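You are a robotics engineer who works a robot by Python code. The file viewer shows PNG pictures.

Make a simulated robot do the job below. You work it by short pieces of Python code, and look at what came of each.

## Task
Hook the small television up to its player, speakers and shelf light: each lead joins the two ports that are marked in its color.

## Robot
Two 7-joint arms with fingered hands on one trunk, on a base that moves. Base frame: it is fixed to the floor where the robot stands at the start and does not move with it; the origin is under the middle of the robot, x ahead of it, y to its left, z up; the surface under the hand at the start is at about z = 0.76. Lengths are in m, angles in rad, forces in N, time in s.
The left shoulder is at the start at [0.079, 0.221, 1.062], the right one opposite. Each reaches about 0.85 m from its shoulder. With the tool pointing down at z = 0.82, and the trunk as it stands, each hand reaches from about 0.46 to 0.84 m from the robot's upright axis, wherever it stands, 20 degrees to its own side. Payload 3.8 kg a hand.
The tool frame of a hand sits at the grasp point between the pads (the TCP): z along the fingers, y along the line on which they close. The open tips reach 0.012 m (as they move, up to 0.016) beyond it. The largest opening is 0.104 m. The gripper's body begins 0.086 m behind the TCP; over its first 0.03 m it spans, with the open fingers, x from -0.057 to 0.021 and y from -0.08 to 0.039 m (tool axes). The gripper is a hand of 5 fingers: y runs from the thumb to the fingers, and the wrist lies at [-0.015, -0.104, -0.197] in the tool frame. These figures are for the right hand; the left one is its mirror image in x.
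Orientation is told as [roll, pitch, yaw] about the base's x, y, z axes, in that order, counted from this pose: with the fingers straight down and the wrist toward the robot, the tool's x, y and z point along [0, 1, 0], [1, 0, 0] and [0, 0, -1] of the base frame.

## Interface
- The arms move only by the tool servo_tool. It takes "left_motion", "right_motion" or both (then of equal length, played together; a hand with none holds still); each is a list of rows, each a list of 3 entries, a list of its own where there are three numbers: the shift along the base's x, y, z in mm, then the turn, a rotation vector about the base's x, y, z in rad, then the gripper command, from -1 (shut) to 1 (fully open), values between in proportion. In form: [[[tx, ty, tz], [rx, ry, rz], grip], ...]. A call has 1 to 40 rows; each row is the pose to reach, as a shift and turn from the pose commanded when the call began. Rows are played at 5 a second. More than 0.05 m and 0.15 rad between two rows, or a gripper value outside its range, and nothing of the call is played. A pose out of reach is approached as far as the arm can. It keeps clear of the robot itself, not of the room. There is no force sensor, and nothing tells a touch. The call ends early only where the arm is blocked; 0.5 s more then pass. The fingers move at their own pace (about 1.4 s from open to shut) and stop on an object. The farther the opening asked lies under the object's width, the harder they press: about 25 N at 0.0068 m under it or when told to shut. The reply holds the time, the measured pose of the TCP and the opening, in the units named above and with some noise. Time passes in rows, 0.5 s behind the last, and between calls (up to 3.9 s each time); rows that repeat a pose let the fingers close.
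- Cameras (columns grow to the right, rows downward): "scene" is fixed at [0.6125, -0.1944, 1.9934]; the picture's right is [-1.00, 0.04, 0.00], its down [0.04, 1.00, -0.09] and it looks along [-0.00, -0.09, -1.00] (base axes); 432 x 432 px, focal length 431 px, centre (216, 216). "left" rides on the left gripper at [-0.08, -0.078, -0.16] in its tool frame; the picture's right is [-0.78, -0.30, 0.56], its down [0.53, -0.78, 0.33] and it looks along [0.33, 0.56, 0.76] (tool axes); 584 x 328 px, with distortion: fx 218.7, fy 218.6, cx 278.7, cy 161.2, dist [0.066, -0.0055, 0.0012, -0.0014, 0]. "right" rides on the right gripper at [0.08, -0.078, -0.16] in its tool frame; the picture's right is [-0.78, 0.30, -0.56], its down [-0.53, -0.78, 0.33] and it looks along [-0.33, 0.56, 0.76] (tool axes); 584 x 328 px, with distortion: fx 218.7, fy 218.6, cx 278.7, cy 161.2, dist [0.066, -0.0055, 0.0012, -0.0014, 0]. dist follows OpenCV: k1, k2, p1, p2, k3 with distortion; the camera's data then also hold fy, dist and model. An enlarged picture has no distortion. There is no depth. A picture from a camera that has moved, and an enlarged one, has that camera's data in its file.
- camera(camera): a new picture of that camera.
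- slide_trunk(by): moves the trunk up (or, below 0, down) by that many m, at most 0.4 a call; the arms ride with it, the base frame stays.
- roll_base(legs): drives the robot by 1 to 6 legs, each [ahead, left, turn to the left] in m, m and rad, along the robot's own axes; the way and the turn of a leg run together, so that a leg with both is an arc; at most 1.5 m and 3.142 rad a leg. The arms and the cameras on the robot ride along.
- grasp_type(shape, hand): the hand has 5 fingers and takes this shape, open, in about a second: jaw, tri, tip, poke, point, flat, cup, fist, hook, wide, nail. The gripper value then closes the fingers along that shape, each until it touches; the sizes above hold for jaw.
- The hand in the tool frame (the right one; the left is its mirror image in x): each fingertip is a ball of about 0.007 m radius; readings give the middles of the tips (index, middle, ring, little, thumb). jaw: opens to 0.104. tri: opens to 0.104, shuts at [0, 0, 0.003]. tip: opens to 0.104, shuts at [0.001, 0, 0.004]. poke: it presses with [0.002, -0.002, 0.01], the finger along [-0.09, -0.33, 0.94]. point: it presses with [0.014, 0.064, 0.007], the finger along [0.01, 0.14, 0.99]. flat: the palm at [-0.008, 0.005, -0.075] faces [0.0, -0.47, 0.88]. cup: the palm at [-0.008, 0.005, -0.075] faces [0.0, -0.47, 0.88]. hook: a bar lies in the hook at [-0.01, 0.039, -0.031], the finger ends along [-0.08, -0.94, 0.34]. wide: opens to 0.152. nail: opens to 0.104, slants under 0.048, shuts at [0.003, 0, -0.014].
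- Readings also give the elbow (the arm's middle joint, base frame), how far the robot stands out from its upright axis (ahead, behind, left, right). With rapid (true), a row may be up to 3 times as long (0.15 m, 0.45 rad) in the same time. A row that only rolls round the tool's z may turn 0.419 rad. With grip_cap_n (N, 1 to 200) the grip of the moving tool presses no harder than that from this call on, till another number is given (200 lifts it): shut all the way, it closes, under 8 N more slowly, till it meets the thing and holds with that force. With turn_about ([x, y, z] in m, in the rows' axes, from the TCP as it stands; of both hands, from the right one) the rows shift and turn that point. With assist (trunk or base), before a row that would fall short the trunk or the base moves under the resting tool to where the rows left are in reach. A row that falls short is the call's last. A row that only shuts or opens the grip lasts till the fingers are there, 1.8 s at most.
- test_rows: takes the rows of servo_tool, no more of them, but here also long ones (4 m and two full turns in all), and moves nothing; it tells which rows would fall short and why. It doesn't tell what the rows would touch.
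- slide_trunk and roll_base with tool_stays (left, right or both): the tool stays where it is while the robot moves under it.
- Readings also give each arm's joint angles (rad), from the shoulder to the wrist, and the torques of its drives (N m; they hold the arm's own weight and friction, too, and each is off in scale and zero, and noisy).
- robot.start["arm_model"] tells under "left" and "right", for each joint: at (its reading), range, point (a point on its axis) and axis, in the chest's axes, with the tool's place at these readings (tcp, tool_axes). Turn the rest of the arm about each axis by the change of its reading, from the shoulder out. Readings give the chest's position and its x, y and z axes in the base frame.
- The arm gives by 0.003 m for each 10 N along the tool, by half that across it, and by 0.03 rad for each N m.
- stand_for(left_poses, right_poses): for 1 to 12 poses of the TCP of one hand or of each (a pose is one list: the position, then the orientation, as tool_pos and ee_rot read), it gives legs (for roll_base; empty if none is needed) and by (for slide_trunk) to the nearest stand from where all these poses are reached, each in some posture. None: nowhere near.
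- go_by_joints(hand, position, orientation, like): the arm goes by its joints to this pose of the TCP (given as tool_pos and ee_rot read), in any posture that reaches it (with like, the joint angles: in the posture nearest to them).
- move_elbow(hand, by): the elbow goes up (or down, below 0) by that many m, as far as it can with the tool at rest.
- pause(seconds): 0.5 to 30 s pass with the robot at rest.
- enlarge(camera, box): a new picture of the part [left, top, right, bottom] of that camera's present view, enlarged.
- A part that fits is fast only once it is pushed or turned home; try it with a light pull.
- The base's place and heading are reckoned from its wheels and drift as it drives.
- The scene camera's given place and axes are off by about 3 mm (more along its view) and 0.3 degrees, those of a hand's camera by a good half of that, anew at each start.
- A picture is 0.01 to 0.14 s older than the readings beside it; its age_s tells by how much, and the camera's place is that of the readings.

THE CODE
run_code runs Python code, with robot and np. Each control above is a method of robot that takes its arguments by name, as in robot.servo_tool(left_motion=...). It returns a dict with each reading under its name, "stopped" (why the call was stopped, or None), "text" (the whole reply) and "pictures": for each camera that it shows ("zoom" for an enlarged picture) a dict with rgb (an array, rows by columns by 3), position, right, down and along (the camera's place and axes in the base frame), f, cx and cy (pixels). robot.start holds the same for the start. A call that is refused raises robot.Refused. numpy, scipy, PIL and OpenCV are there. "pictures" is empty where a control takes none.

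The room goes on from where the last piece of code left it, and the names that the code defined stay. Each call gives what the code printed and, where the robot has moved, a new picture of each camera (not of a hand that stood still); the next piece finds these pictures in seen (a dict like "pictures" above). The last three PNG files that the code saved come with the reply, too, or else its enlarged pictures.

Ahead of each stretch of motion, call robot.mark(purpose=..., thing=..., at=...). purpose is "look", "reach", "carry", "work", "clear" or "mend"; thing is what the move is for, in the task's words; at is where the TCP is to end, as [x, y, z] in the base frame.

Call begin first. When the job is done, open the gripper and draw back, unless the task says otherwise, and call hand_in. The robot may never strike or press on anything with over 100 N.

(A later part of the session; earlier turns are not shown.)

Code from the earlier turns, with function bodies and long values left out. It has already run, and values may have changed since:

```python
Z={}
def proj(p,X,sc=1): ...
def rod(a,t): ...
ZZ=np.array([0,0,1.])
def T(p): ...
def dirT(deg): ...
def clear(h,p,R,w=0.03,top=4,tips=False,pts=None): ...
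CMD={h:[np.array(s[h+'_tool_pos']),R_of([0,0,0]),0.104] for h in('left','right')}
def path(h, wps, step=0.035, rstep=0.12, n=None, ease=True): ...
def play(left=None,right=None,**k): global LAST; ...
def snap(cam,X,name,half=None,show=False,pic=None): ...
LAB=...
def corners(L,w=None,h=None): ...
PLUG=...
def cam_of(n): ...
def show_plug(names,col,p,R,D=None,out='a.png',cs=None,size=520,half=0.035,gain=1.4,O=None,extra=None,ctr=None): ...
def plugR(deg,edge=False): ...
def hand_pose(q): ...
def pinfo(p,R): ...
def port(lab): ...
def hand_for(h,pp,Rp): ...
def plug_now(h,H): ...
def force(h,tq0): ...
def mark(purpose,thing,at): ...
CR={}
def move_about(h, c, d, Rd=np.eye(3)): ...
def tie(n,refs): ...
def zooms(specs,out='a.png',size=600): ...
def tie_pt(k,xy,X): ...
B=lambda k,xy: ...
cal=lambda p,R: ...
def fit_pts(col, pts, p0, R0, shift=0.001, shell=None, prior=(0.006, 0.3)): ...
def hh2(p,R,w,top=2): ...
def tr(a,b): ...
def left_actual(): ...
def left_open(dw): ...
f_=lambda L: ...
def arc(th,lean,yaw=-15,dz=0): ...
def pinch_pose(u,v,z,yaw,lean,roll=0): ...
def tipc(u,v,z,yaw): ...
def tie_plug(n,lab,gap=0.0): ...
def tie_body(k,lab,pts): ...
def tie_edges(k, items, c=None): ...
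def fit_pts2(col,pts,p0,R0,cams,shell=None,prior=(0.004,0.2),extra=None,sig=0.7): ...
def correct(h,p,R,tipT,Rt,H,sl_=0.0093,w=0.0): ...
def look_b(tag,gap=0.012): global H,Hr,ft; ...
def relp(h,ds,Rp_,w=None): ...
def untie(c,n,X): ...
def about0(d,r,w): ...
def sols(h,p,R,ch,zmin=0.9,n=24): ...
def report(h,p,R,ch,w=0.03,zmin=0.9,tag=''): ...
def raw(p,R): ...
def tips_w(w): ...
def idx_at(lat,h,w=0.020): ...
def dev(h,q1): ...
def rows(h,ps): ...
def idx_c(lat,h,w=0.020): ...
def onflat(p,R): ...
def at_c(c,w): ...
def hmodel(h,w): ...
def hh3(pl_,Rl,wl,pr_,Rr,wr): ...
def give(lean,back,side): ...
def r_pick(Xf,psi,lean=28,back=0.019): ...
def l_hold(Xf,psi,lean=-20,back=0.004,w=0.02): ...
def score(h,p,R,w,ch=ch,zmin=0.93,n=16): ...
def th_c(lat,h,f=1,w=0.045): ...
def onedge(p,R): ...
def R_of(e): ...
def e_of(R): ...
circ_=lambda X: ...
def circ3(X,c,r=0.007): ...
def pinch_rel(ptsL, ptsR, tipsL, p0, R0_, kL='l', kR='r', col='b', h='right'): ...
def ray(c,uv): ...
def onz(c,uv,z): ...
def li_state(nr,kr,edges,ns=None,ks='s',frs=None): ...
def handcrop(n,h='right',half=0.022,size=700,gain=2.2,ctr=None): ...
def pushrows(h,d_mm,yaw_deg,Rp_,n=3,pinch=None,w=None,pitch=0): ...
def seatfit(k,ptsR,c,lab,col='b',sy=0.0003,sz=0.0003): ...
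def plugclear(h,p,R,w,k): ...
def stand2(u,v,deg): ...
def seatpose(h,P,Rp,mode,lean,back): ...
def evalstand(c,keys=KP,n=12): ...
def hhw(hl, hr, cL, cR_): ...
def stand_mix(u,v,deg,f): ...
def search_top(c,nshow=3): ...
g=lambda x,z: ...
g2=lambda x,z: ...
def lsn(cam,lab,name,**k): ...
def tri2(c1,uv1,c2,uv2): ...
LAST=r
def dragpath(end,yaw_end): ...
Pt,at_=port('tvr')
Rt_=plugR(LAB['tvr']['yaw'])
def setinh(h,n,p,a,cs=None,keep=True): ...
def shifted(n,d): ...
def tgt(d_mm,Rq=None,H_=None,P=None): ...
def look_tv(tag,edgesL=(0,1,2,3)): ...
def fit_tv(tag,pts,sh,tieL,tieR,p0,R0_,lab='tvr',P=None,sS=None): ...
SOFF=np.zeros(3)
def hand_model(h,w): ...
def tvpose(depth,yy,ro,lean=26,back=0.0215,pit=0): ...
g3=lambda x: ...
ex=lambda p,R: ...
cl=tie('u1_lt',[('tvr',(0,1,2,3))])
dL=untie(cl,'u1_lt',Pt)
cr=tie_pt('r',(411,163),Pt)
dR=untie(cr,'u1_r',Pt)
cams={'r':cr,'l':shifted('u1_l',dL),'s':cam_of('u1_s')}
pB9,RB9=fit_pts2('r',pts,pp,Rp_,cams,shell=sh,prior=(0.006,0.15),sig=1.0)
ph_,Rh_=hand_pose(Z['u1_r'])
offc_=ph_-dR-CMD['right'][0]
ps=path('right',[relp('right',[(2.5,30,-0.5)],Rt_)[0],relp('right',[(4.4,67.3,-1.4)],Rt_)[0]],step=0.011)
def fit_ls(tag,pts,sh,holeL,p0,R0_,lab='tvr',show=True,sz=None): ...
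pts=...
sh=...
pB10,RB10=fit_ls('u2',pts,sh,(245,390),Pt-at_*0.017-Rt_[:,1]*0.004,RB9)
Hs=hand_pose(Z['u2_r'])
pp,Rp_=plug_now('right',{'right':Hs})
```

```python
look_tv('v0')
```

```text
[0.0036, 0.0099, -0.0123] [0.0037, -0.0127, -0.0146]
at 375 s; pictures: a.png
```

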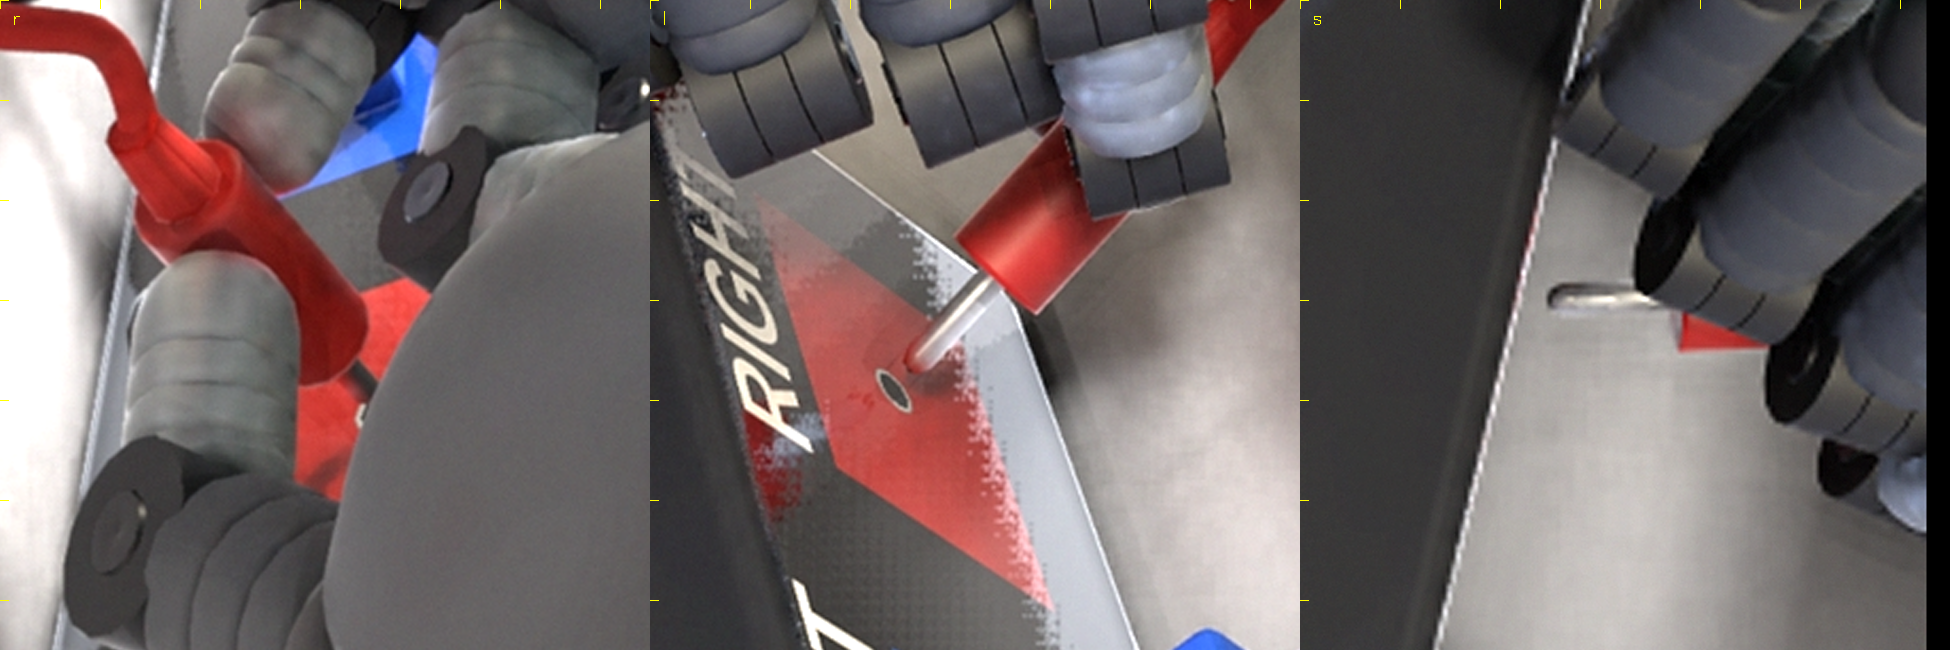

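```python
X=Pt-at_*0.004
zooms({'l':('v0_l',X,0.014,2.0),'r':('v0_r',Pt-at_*0.012,0.025,2.0)},size=900)
c=cam_of('v0_l')
u0=proj(c,Pt)[0]
for nm,d in (('fwd',Rt_[:,0]),('lat',Rt_[:,1]),('up',Rt_[:,2])):
    a=proj(c,Pt+d*0.001)[0]
    A=np.array(CR['l'][1](0,0));B=np.array(CR['l'][1](100,0));k=100/(B-A)[0]
    print(nm,np.round((a-u0)*k,1))
```

```text
fwd [-23.5  19.1]
lat [ 7.  21.8]
up [-20.6 -14.4]
at 375 s; pictures: a.png
```

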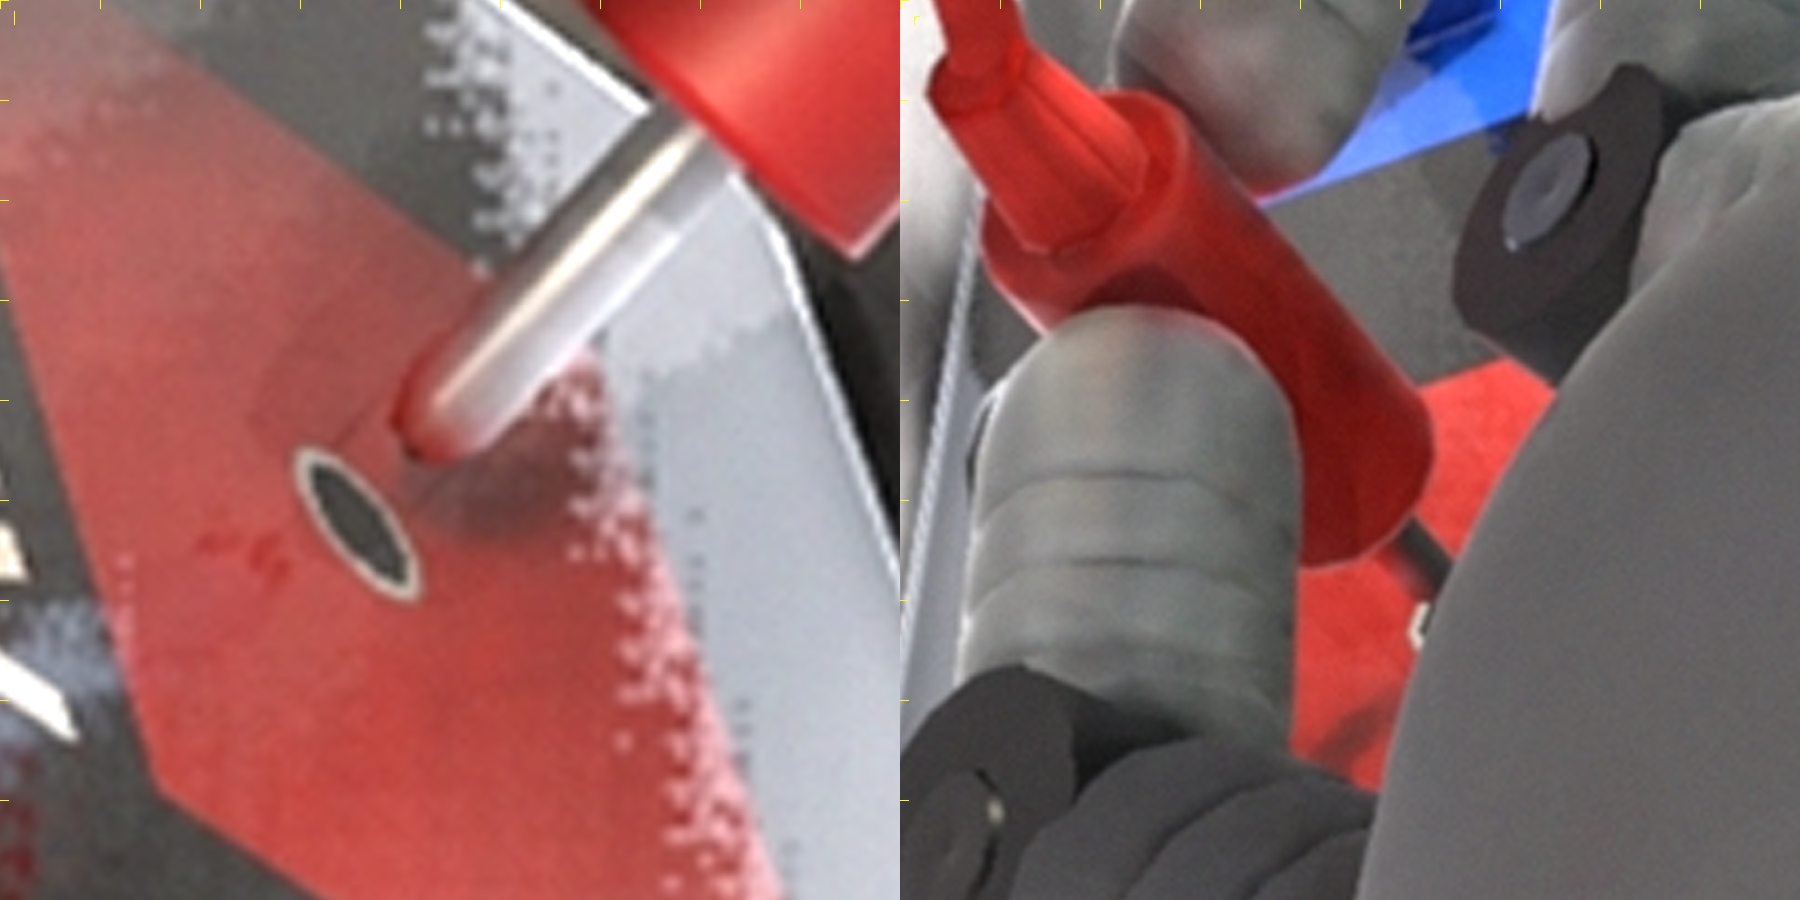

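```python
snap('right',Pt-at_*0.003,'v0_r2',half=22)
zooms({'r':('v0_r2',Pt-at_*0.003,0.016,2.2)},size=1000)
c=cam_of('v0_r2')
u0=proj(c,Pt)[0];A=np.array(CR['r'][1](0,0));B=np.array(CR['r'][1](100,0));k=100/(B-A)[0]
print('hole pred',(u0-A)*k)
for nm,d in (('fwd',Rt_[:,0]),('lat',Rt_[:,1]),('up',Rt_[:,2])):
    a=proj(c,Pt+d*0.001)[0];print(nm,np.round((a-u0)*k,1))
print(np.round((proj(c,corners(LAB['tvr']))-A)*k))
print(LAB['tvr']); print(PLUG['r'])
```

```text
hole pred [537.2557 566.1748]
fwd [12.5 22.1]
lat [ -0.6 -21.3]
up [28.6 -9.5]
[[ 954.  -10.]
 [1076.  935.]
 [ -67. 1288.]
 [  15.  317.]]
{'c': array([ 0.5416, -0.4556,  0.7971]), 'yaw': np.float64(-1.3093519816911647), 'col': 'r'}
{'L': 0.0276, 'w': 0.0119, 't': 0.0119, 'sl': 0.0133, 'sw': 0.0035, 'st': 0.0035, 'round': True}
at 375 s; pictures: a.png
```

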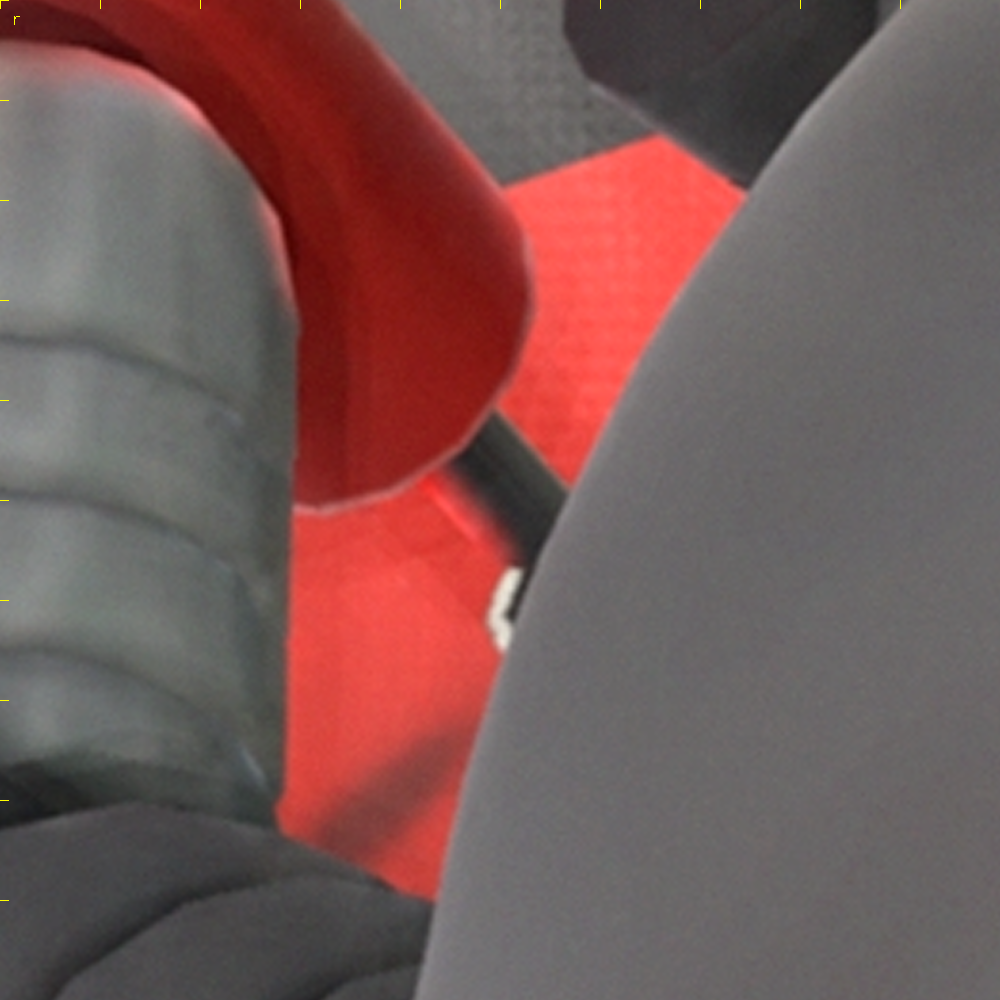

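```python
print(pinfo(pB10,RB10), np.round(1000*Rt_.T@(pB10+RB10[:,0]*0.0133-Pt),2))
ph,Rh=hand_for('right',pB10,RB10);print(T(ph),f_(clear('right',ph,Rh,0.012,5)))
tip0=pB10+RB10[:,0]*0.0133
for dep in (0,2,3.5,5,6.5,8,10):
    o=[]
    for yw in (15,10,5,0):
        Rd=rod(ZZ,np.radians(yw-14.8));tip=Pt+at_*dep/1000
        p=tip+Rd@(ph-tip0);R=Rd@Rh;o.append('%d: %s'%(yw,f_(clear('right',p,R,0.012,2))))
    print(dep,' | '.join(o))
```

```text
front [ 0.6215 -0.3105  0.7992] yaw 13.5 pitch 0.4 roll 29.5 [-3.29 -0.85  0.16]
[ 0.6066 -0.3078  0.7948] 6:tvbase/little 7:player/index 20:table/thumb 39:bplug/index 51:screen/little
0 15: 4:tvbase/ring 9:player/index | 10: 5:tvbase/little 10:player/index | 5: 6:tvbase/ring 11:player/index | 0: 6:tvbase/ring 12:player/index
2 15: 2:tvbase/ring 11:player/index | 10: 4:tvbase/ring 12:player/index | 5: 4:tvbase/ring 13:player/index | 0: 4:tvbase/ring 14:player/index
3.5 15: 1:tvbase/ring 12:player/index | 10: 2:tvbase/ring 13:player/index | 5: 3:tvbase/ring 14:player/index | 0: 3:tvbase/ring 15:player/index
5 15: -1:tvbase/ring 14:player/index | 10: 1:tvbase/ring 14:player/index | 5: 2:tvbase/ring 15:player/index | 0: 2:tvbase/ring 15:player/index
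6.5 15: -2:tvbase/ring 15:player/index | 10: -1:tvbase/ring 15:player/index | 5: 0:tvbase/ring 16:player/index | 0: 1:tvbase/ring 16:player/palm
8 15: -3:tvbase/ring 16:player/index | 10: -2:tvbase/ring 16:player/index | 5: -1:tvbase/ring 17:player/index | 0: 0:tvbase/ring 16:player/palm
10 15: -5:tvbase/ring 18:player/index | 10: -4:tvbase/ring 18:player/index | 5: -3:tvbase/ring 18:player/palm | 0: -2:tvbase/ring 17:player/palm
at 375 s; pictures: none, as the robot has not moved
```

```python
tq0=np.array(LAST['right_joint torques'])
offR=CMD['right'][0]-ph   # command minus calibrated hand position
tipc=tip0+offR
print(np.round(1000*T(offR),1))
mark('work','red lead into the television',CMD['right'][0]+Rt_@np.array([5.5,1.4,-0.5])/1000)
ps=[move_about('right',tipc,Rt_@np.array(d)/1000,rod(ZZ,np.radians(y))) for d,y in (((1.5,0.4,-0.5),-0.5),((3.0,0.8,-0.55),-1),((4.3,1.1,-0.55),-1.5),((5.5,1.4,-0.55),-2))]
tipc=tipc+Rt_@np.array([5.5,1.4,-0.55])/1000
_=play(right=ps)
print(force('right',tq0))
look_tv('v1')
```

```text
[ 1.5  0.8 -4.1]
right T [ 0.6122 -0.308   0.7906] err mm [-1.5 -3.3  0.5] rot [0.001 0.002 0.001] w 0.0073 q [ 1.31  0.29 -1.39  1.48  2.05 -0.69 -1.56] elb [ 0.35 -0.72  0.93]
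(array([ 0.8,  0.5, -0. ]), array([ 0.  , -0.21,  0.44, -0.33,  0.07, -0.12, -0.06]))
[0.0036, 0.0099, -0.0123] [0.0037, -0.0127, -0.0146]
at 376 s; pictures: scene, right, a.png
```

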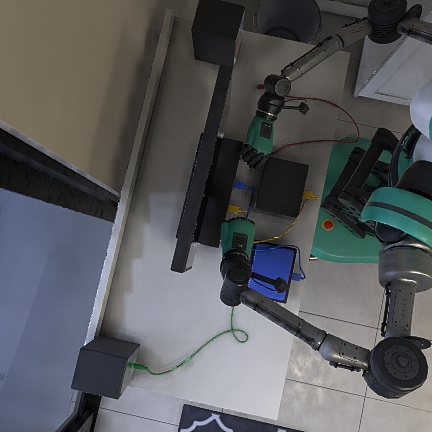

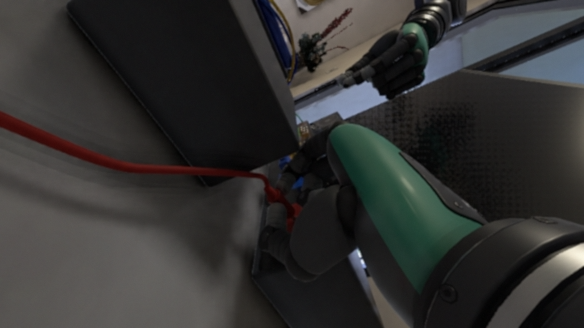

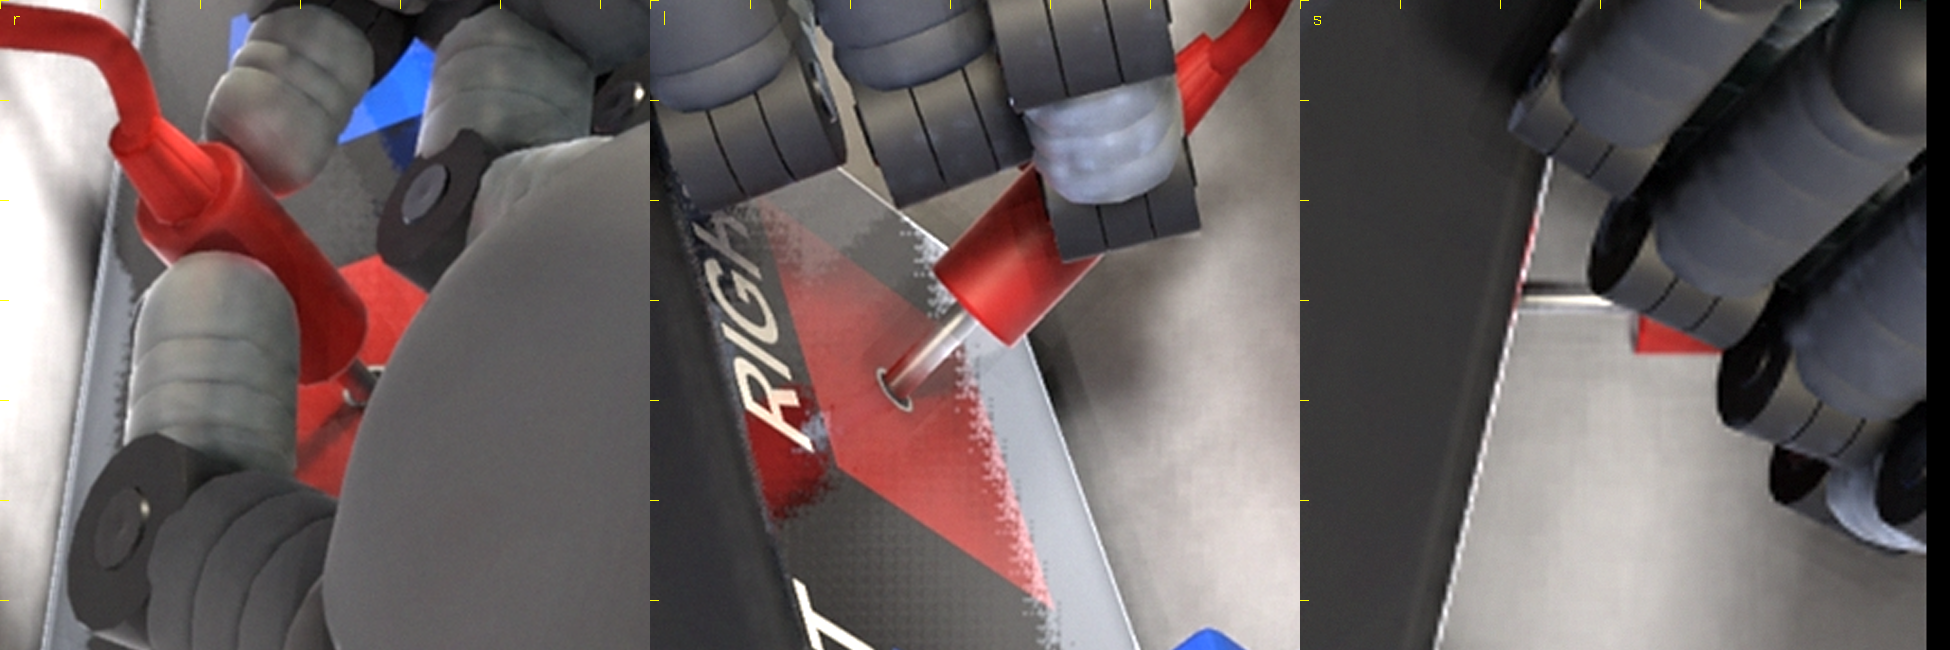

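```python
mouthc=Pt+offR+Rt_@np.array([0,0.0000,-0.0004])
yawB=12.8
def adv(dys,dds):
    global yawB
    p,R,w=CMD['right'];out=[]
    for dy,dd in zip(dys,dds):
        Rd=rod(ZZ,np.radians(dy));ax=dirT(LAB['tvr']['yaw']+yawB+dy)
        out.append((mouthc+Rd@(p-mouthc)+ax*dd/1000,Rd@R,w))
    yawB+=dys[-1];return out
ps=adv([-2,-4,-6,-8],[0.6,1.3,2.1,3.0])
mark('work','red lead into the television',ps[-1][0])
_=play(right=ps)
print(force('right',tq0))
look_tv('v2')
```

```text
right T [ 0.6158 -0.3024  0.7908] err mm [-1.3 -1.3  0.7] rot [ 0.003  0.002 -0.001] w 0.0071 q [ 1.37  0.33 -1.49  1.58  1.94 -0.48 -1.35] elb [ 0.35 -0.73  0.94]
(array([ 1.8, -0.9,  0.3]), array([ 0.04,  0.98,  1.12, -0.77, -0.31,  0.46, -0.15]))
[0.0039, 0.0092, -0.0139] [0.0032, -0.0146, -0.0157]
at 378 s; pictures: scene, right, a.png
```

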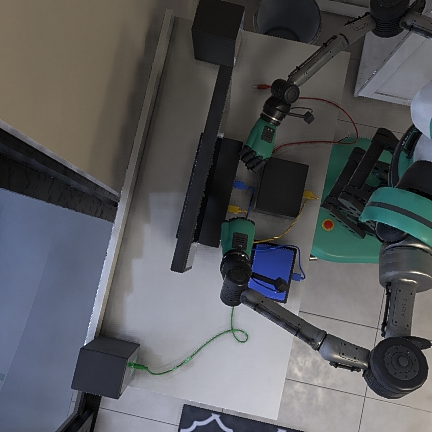

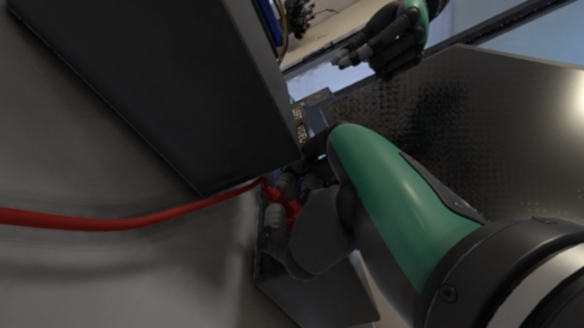

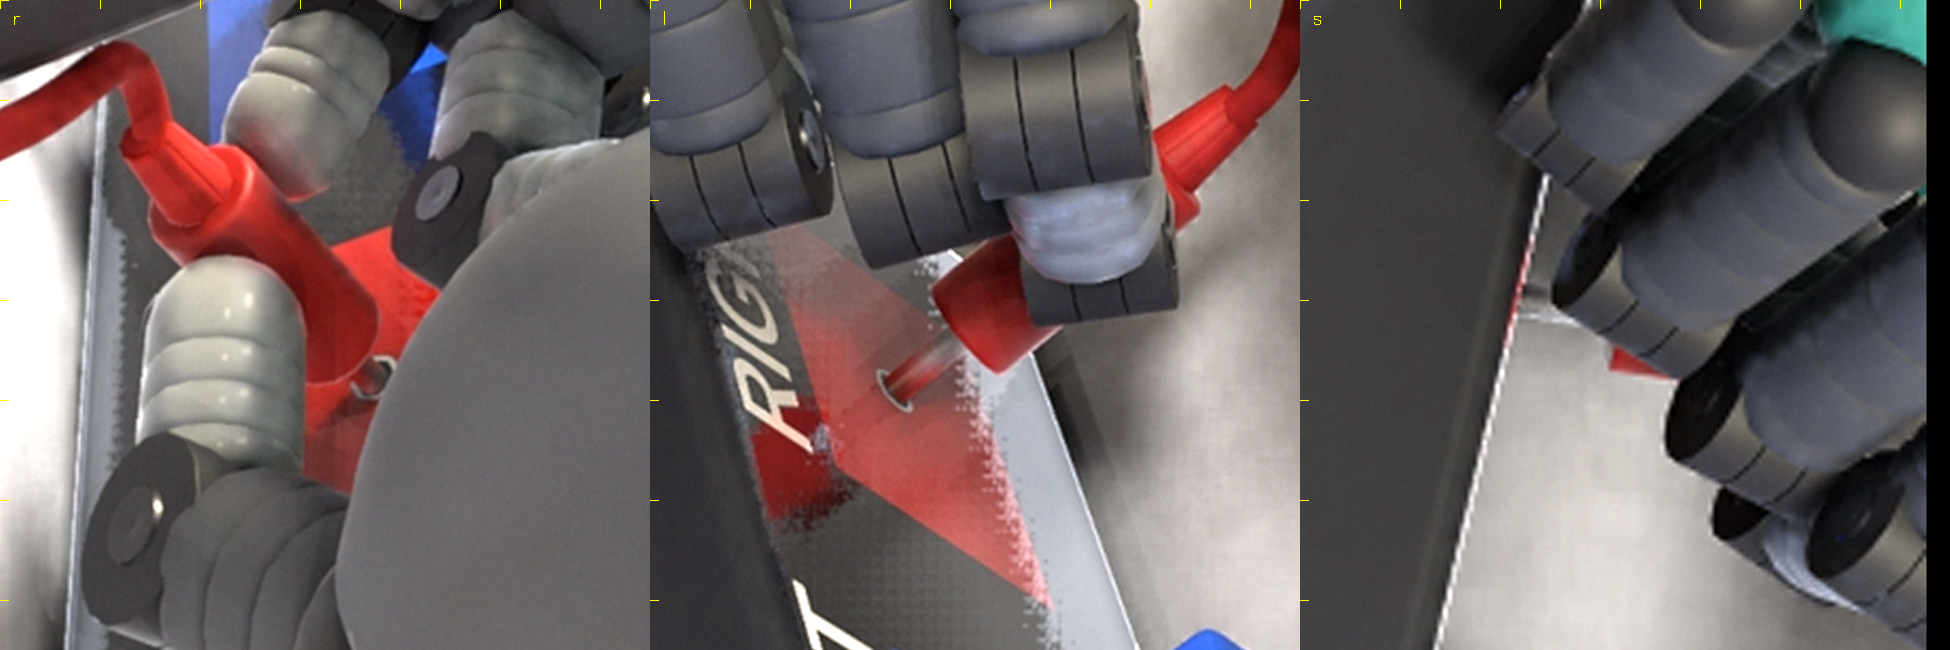

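```python
zooms({'l':('v2_l',Pt-at_*0.022,0.028,2.0),'r':('v2_r',Pt-at_*0.022,0.028,2.0)},size=950)
```

```text
at 378 s; pictures: a.png
```

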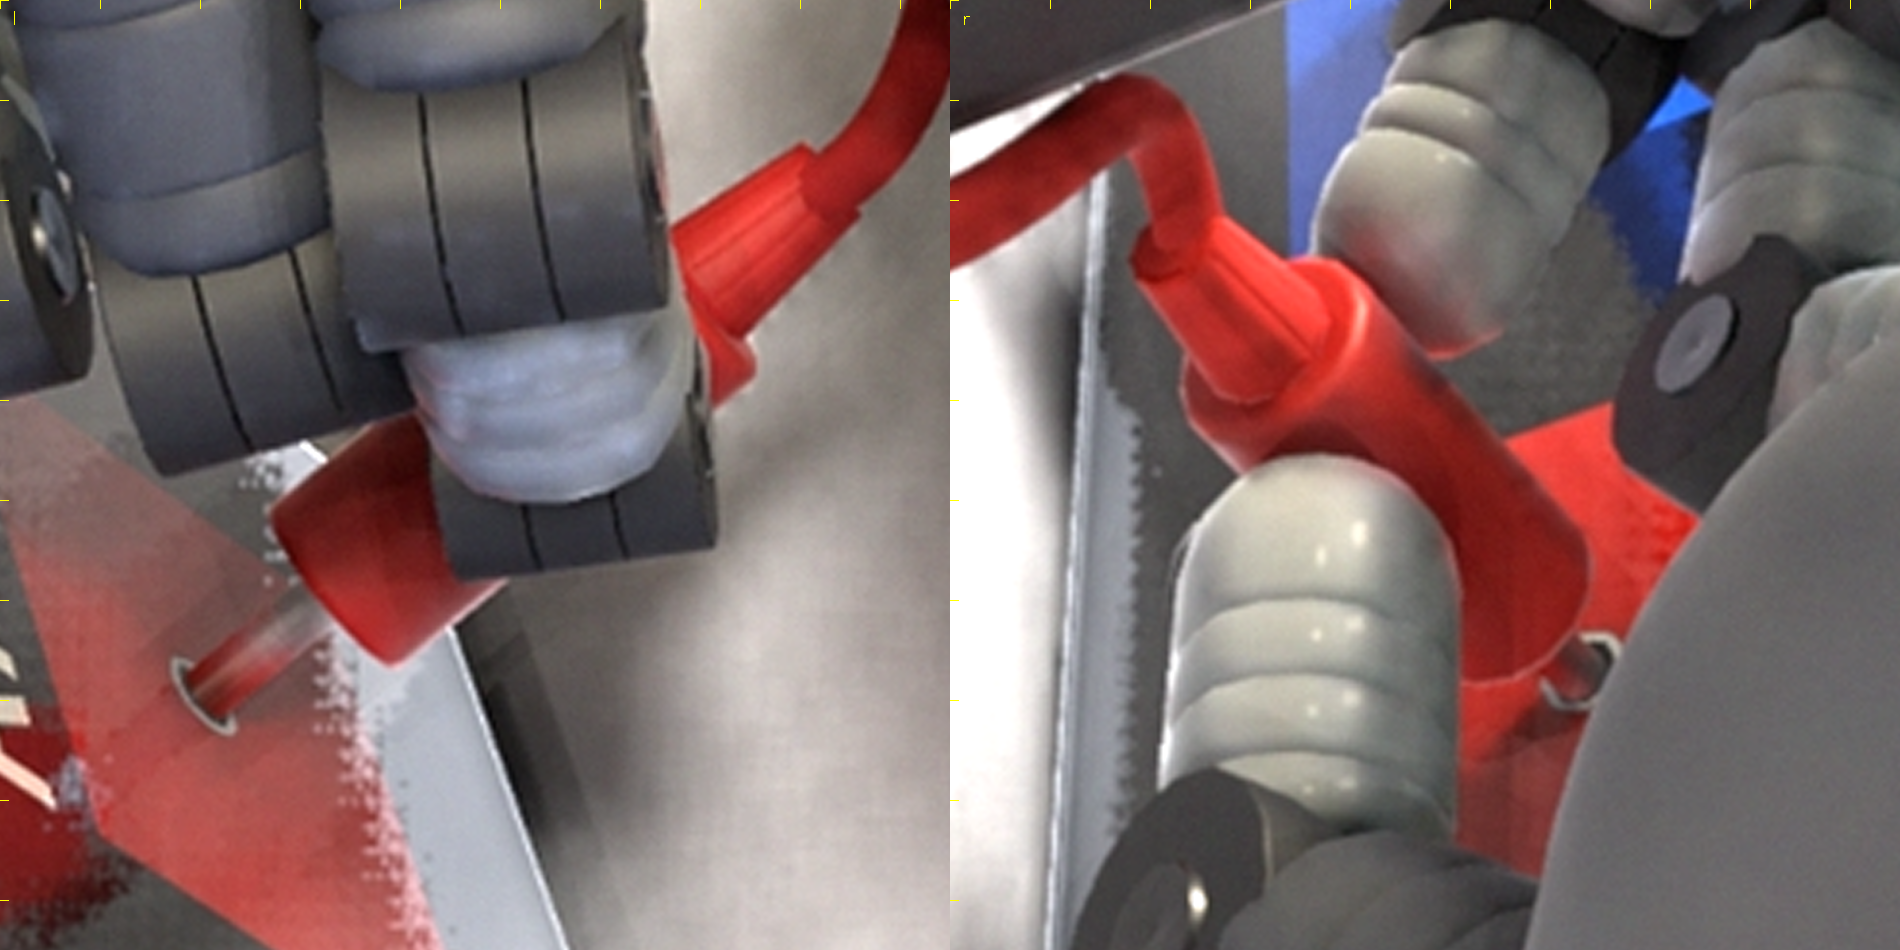

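```python
pts={'l':[(274,512),(330,462),(385,420),(392,665),(450,622),(500,585),(740,388),(755,362),(320,605),(290,560)],
     'r':[(232,385),(245,420),(290,468),(385,258),(420,290),(480,355),(560,450),(632,545),(637,585),(600,650),(550,682),(520,685)]}
sh={'l':[(240,632),(200,665),(250,695),(290,662)]}
Rg=rod(ZZ,np.radians(-10))@RB10;pg=Pt-Rg[:,0]*0.009
pB11,RB11,du=fit_tv('v2',pts,sh,(203,696),(632,672),pg,Rg)
setinh('right','v2_r',pB11-du,RB11[:,0])
```

```text
l tie px [ 0.6 -0.4]
r tie px [ 2.5 -5.5]
res [ 0.2  0.2 -0.5  0.3 -0.3  0.4 -0.1  1.1  0.1 -0.3  0.6  0.6  0.5  0.6  0.1  1.1  1.   0.2  0.7  0.4  0.9  0.7 -0.6 -0.7 -0.1 -0.2] sd [0.1  0.14 0.12] [9.9 0.4 0.6]
tip-port [ 3.15 -0.26 -0.29] front [-10.09  -1.28  -1.13] yaw 4.4 pitch 3.7
moved in hand [-0.2 -2.2  0.7] [ 0.  -1.3 -0.6] index [-23.2  13.9   4.1] thumb [-22.1  -9.9   5.9] lean 22.8 skew -2.7
at 378 s; pictures: b.png
```

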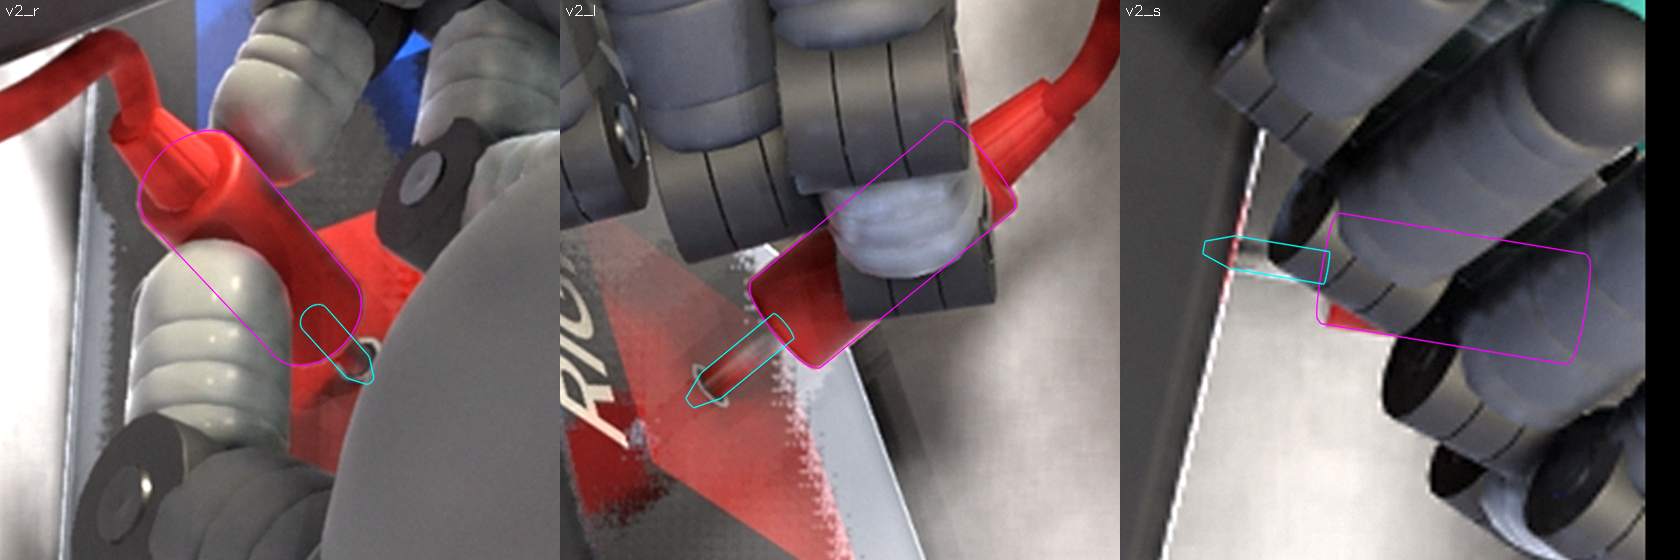

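```python
def adv2(dy,dp,d,n=4,w=None):
    p,R,w_=CMD['right'];out=[]
    for f in np.arange(1,n+1)/n:
        Rd=rod(ZZ,np.radians(dy*f))@rod(Rt_[:,1],-np.radians(dp*f))
        out.append((mouthc+Rd@(p-mouthc)+Rt_@np.array(d)*f/1000,Rd@R,w_ if w is None else w))
    return out
ps=adv2(-4,-1.5,(2.2,0.2,1.3))
mark('work','red lead into the television',ps[-1][0])
_=play(right=ps)
print(force('right',tq0))
look_tv('v3')
zooms({'l':('v3_l',Pt-at_*0.022,0.028,2.0),'r':('v3_r',Pt-at_*0.022,0.028,2.0)},size=950)
```

```text
right T [ 0.6184 -0.3014  0.793 ] err mm [-1.2 -2.1  1. ] rot [0.005 0.001 0.001] w 0.0078 q [ 1.42  0.33 -1.55  1.61  1.87 -0.39 -1.19] elb [ 0.35 -0.73  0.95]
(array([ 2. , -1.2,  0.2]), array([ 0.22,  1.21,  0.95, -0.95, -0.46,  0.52, -0.04]))
[0.0039, 0.0092, -0.0139] [0.0034, -0.0126, -0.0144]
at 379 s; pictures: scene, right, a.png
```

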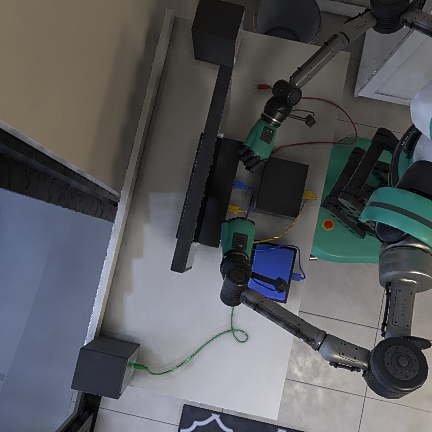

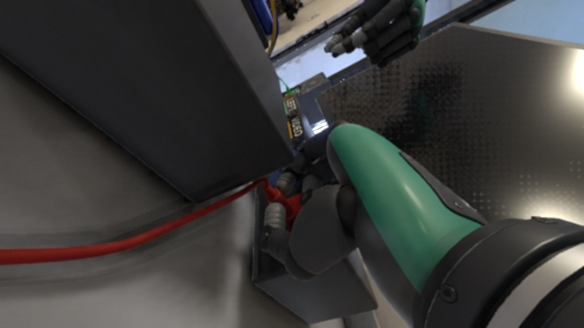

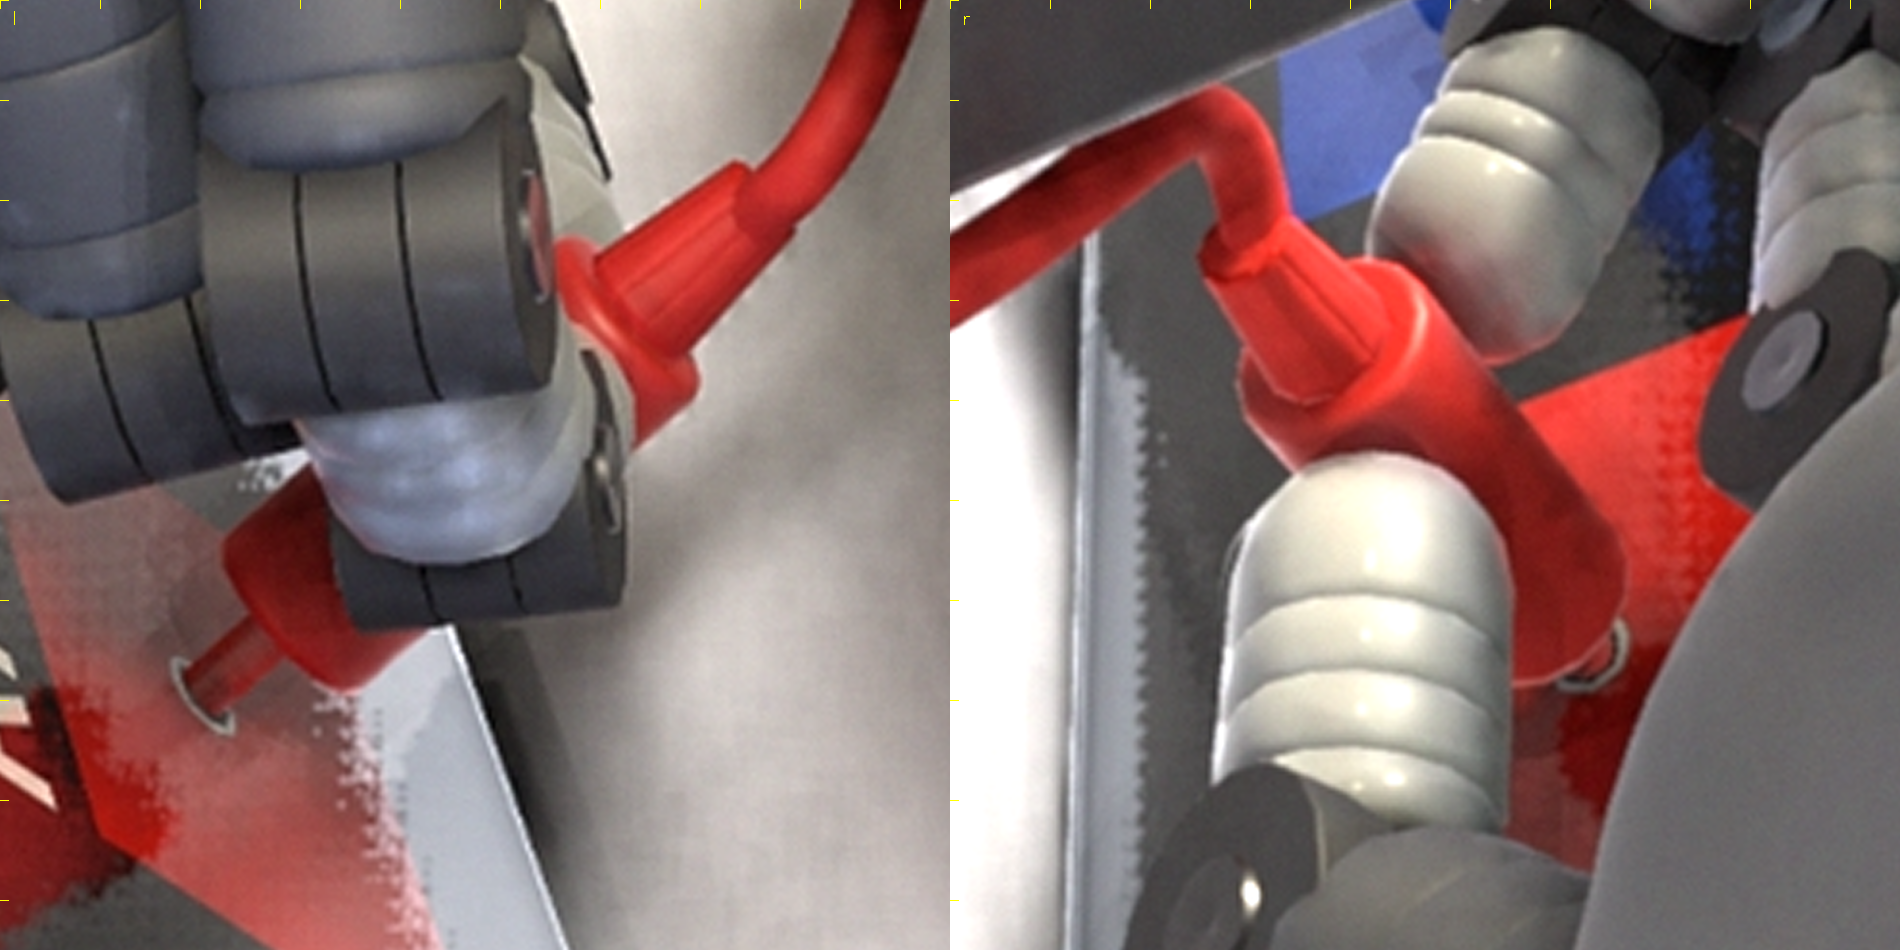

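```python
pts={'l':[(222,545),(270,497),(308,465),(345,691),(400,648),(420,632),(645,437),(695,392),(698,372),(565,238),(278,645),(240,597)],
     'r':[(288,385),(300,425),(342,470),(440,258),(478,292),(530,355),(605,450),(672,550),(677,590),(645,645),(600,680),(570,686)]}
sh={'l':[(225,632),(195,665),(250,690),(280,664)]}
Rg=RB11;pg=Pt-Rg[:,0]*0.007
pB12,RB12,du=fit_tv('v3',pts,sh,(203,696),(643,655),pg,Rg)
setinh('right','v3_r',pB12-du,RB12[:,0])
ph,Rh=hand_for('right',pB12,RB12);print(f_(clear('right',ph,Rh,0.012,5)))
```

```text
l tie px [ 0.6 -0.4]
r tie px [ 2.5 -4. ]
res [ 1.3  0.6  0.2  0.8 -0.7 -0.5 -0.7 -0.5  0.5  0.4  0.6  0.9  2.   1.9  1.3  2.4  0.5  1.   1.  -0.8 -0.3 -1.   0.4  0.7  0.3 -1.   0.2  0.2] sd [0.1  0.14 0.12] [8.2 0.4 0.5]
tip-port [ 5.84 -0.04 -0.01] front [-7.45 -0.57  0.1 ] yaw 2.3 pitch -0.5
moved in hand [-0.1  0.8 -1. ] [-0.   2.9  0.6] index [-23.1  13.3   4. ] thumb [-22.1  -8.5   4.5] lean 25.7 skew -2.1
1:tvbase/ring 11:player/thumb 21:bplug/index 29:table/thumb 45:screen/little
at 379 s; pictures: b.png
```

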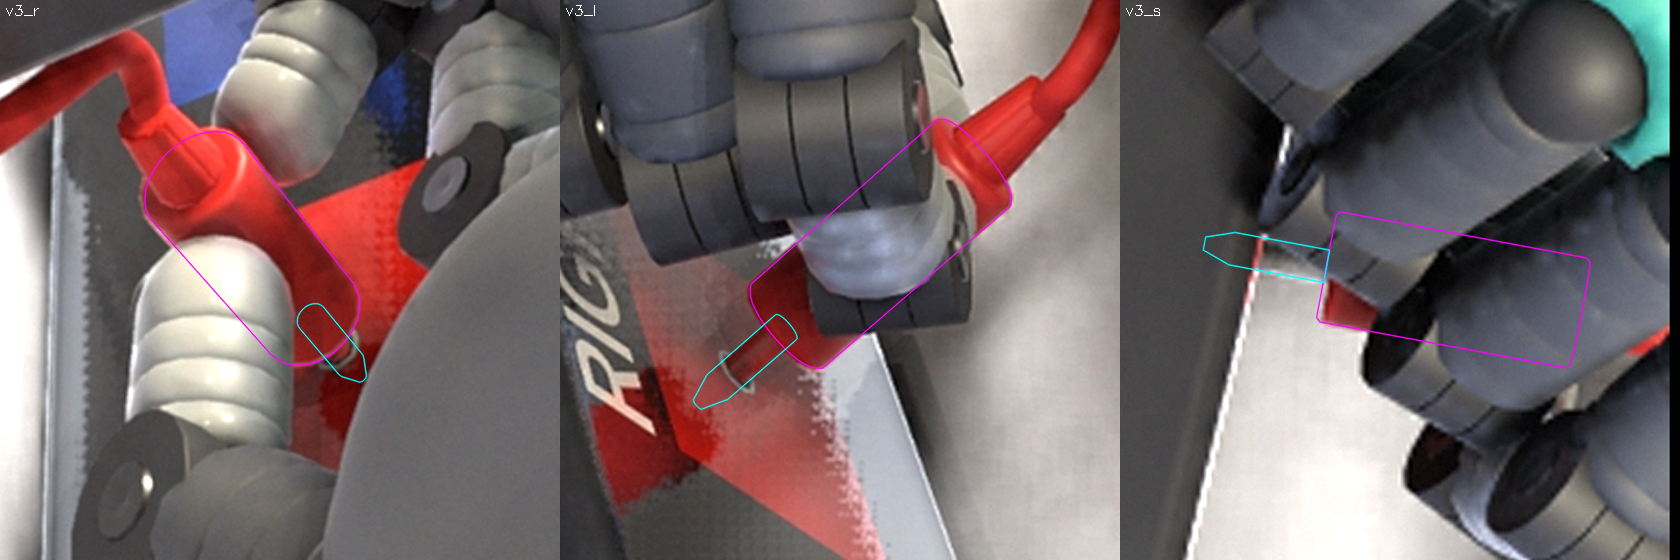

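```python
def leanrows(dl,dy,d,n=4,w=None,pin=(0.0036,-0.0015,-0.014)):
    p,R,w_=CMD['right'];out=[];c=p+R@np.array(pin)
    ax=R[:,1]*np.sign(R[:,1]@Rt_[:,1])
    for f in np.arange(1,n+1)/n:
        Rl=rod(ax,-np.radians(dl*f));p1=c+Rl@(p-c);Rd=rod(ZZ,np.radians(dy*f))
        out.append((mouthc+Rd@(p1-mouthc)+Rt_@np.array(d)*f/1000,Rd@Rl@R,w_ if w is None else w))
    return out
ps=leanrows(5,-1.5,(3.0,0,0))
o=CMD['right'][0]-ph;dR=Rh@CMD['right'][1].T
for p,R,w in ps: print(f_(clear('right',p-o,dR@R,0.012,3)),round(np.degrees(np.arcsin(R[:,2]@at_)),1))
mark('work','red lead into the television',ps[-1][0])
_=play(right=ps)
print(force('right',tq0))
look_tv('v4')
zooms({'l':('v4_l',Pt-at_*0.018,0.028,2.0),'r':('v4_r',Pt-at_*0.018,0.028,2.0)},size=950)
```

```text
1:tvbase/ring 10:player/thumb 21:bplug/index 25.9
1:tvbase/ring 9:player/thumb 21:bplug/index 27.3
1:tvbase/ring 8:player/thumb 20:bplug/index 28.7
2:tvbase/ring 7:player/thumb 20:bplug/index 30.1
right T [ 0.6214 -0.2996  0.7942] err mm [-2.2 -0.4  1.4] rot [ 0.006 -0.001  0.001] w 0.0078 q [ 1.52  0.34 -1.7   1.67  1.72 -0.19 -1.  ] elb [ 0.36 -0.74  0.98]
(array([ 5.5, -0.8,  0.2]), array([ 0.74,  2.07,  1.9 , -2.41, -0.75,  1.01, -0.15]))
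[0.004, 0.0101, -0.0143] [0.0032, -0.0138, -0.0149]
at 380 s; pictures: scene, right, a.png
```

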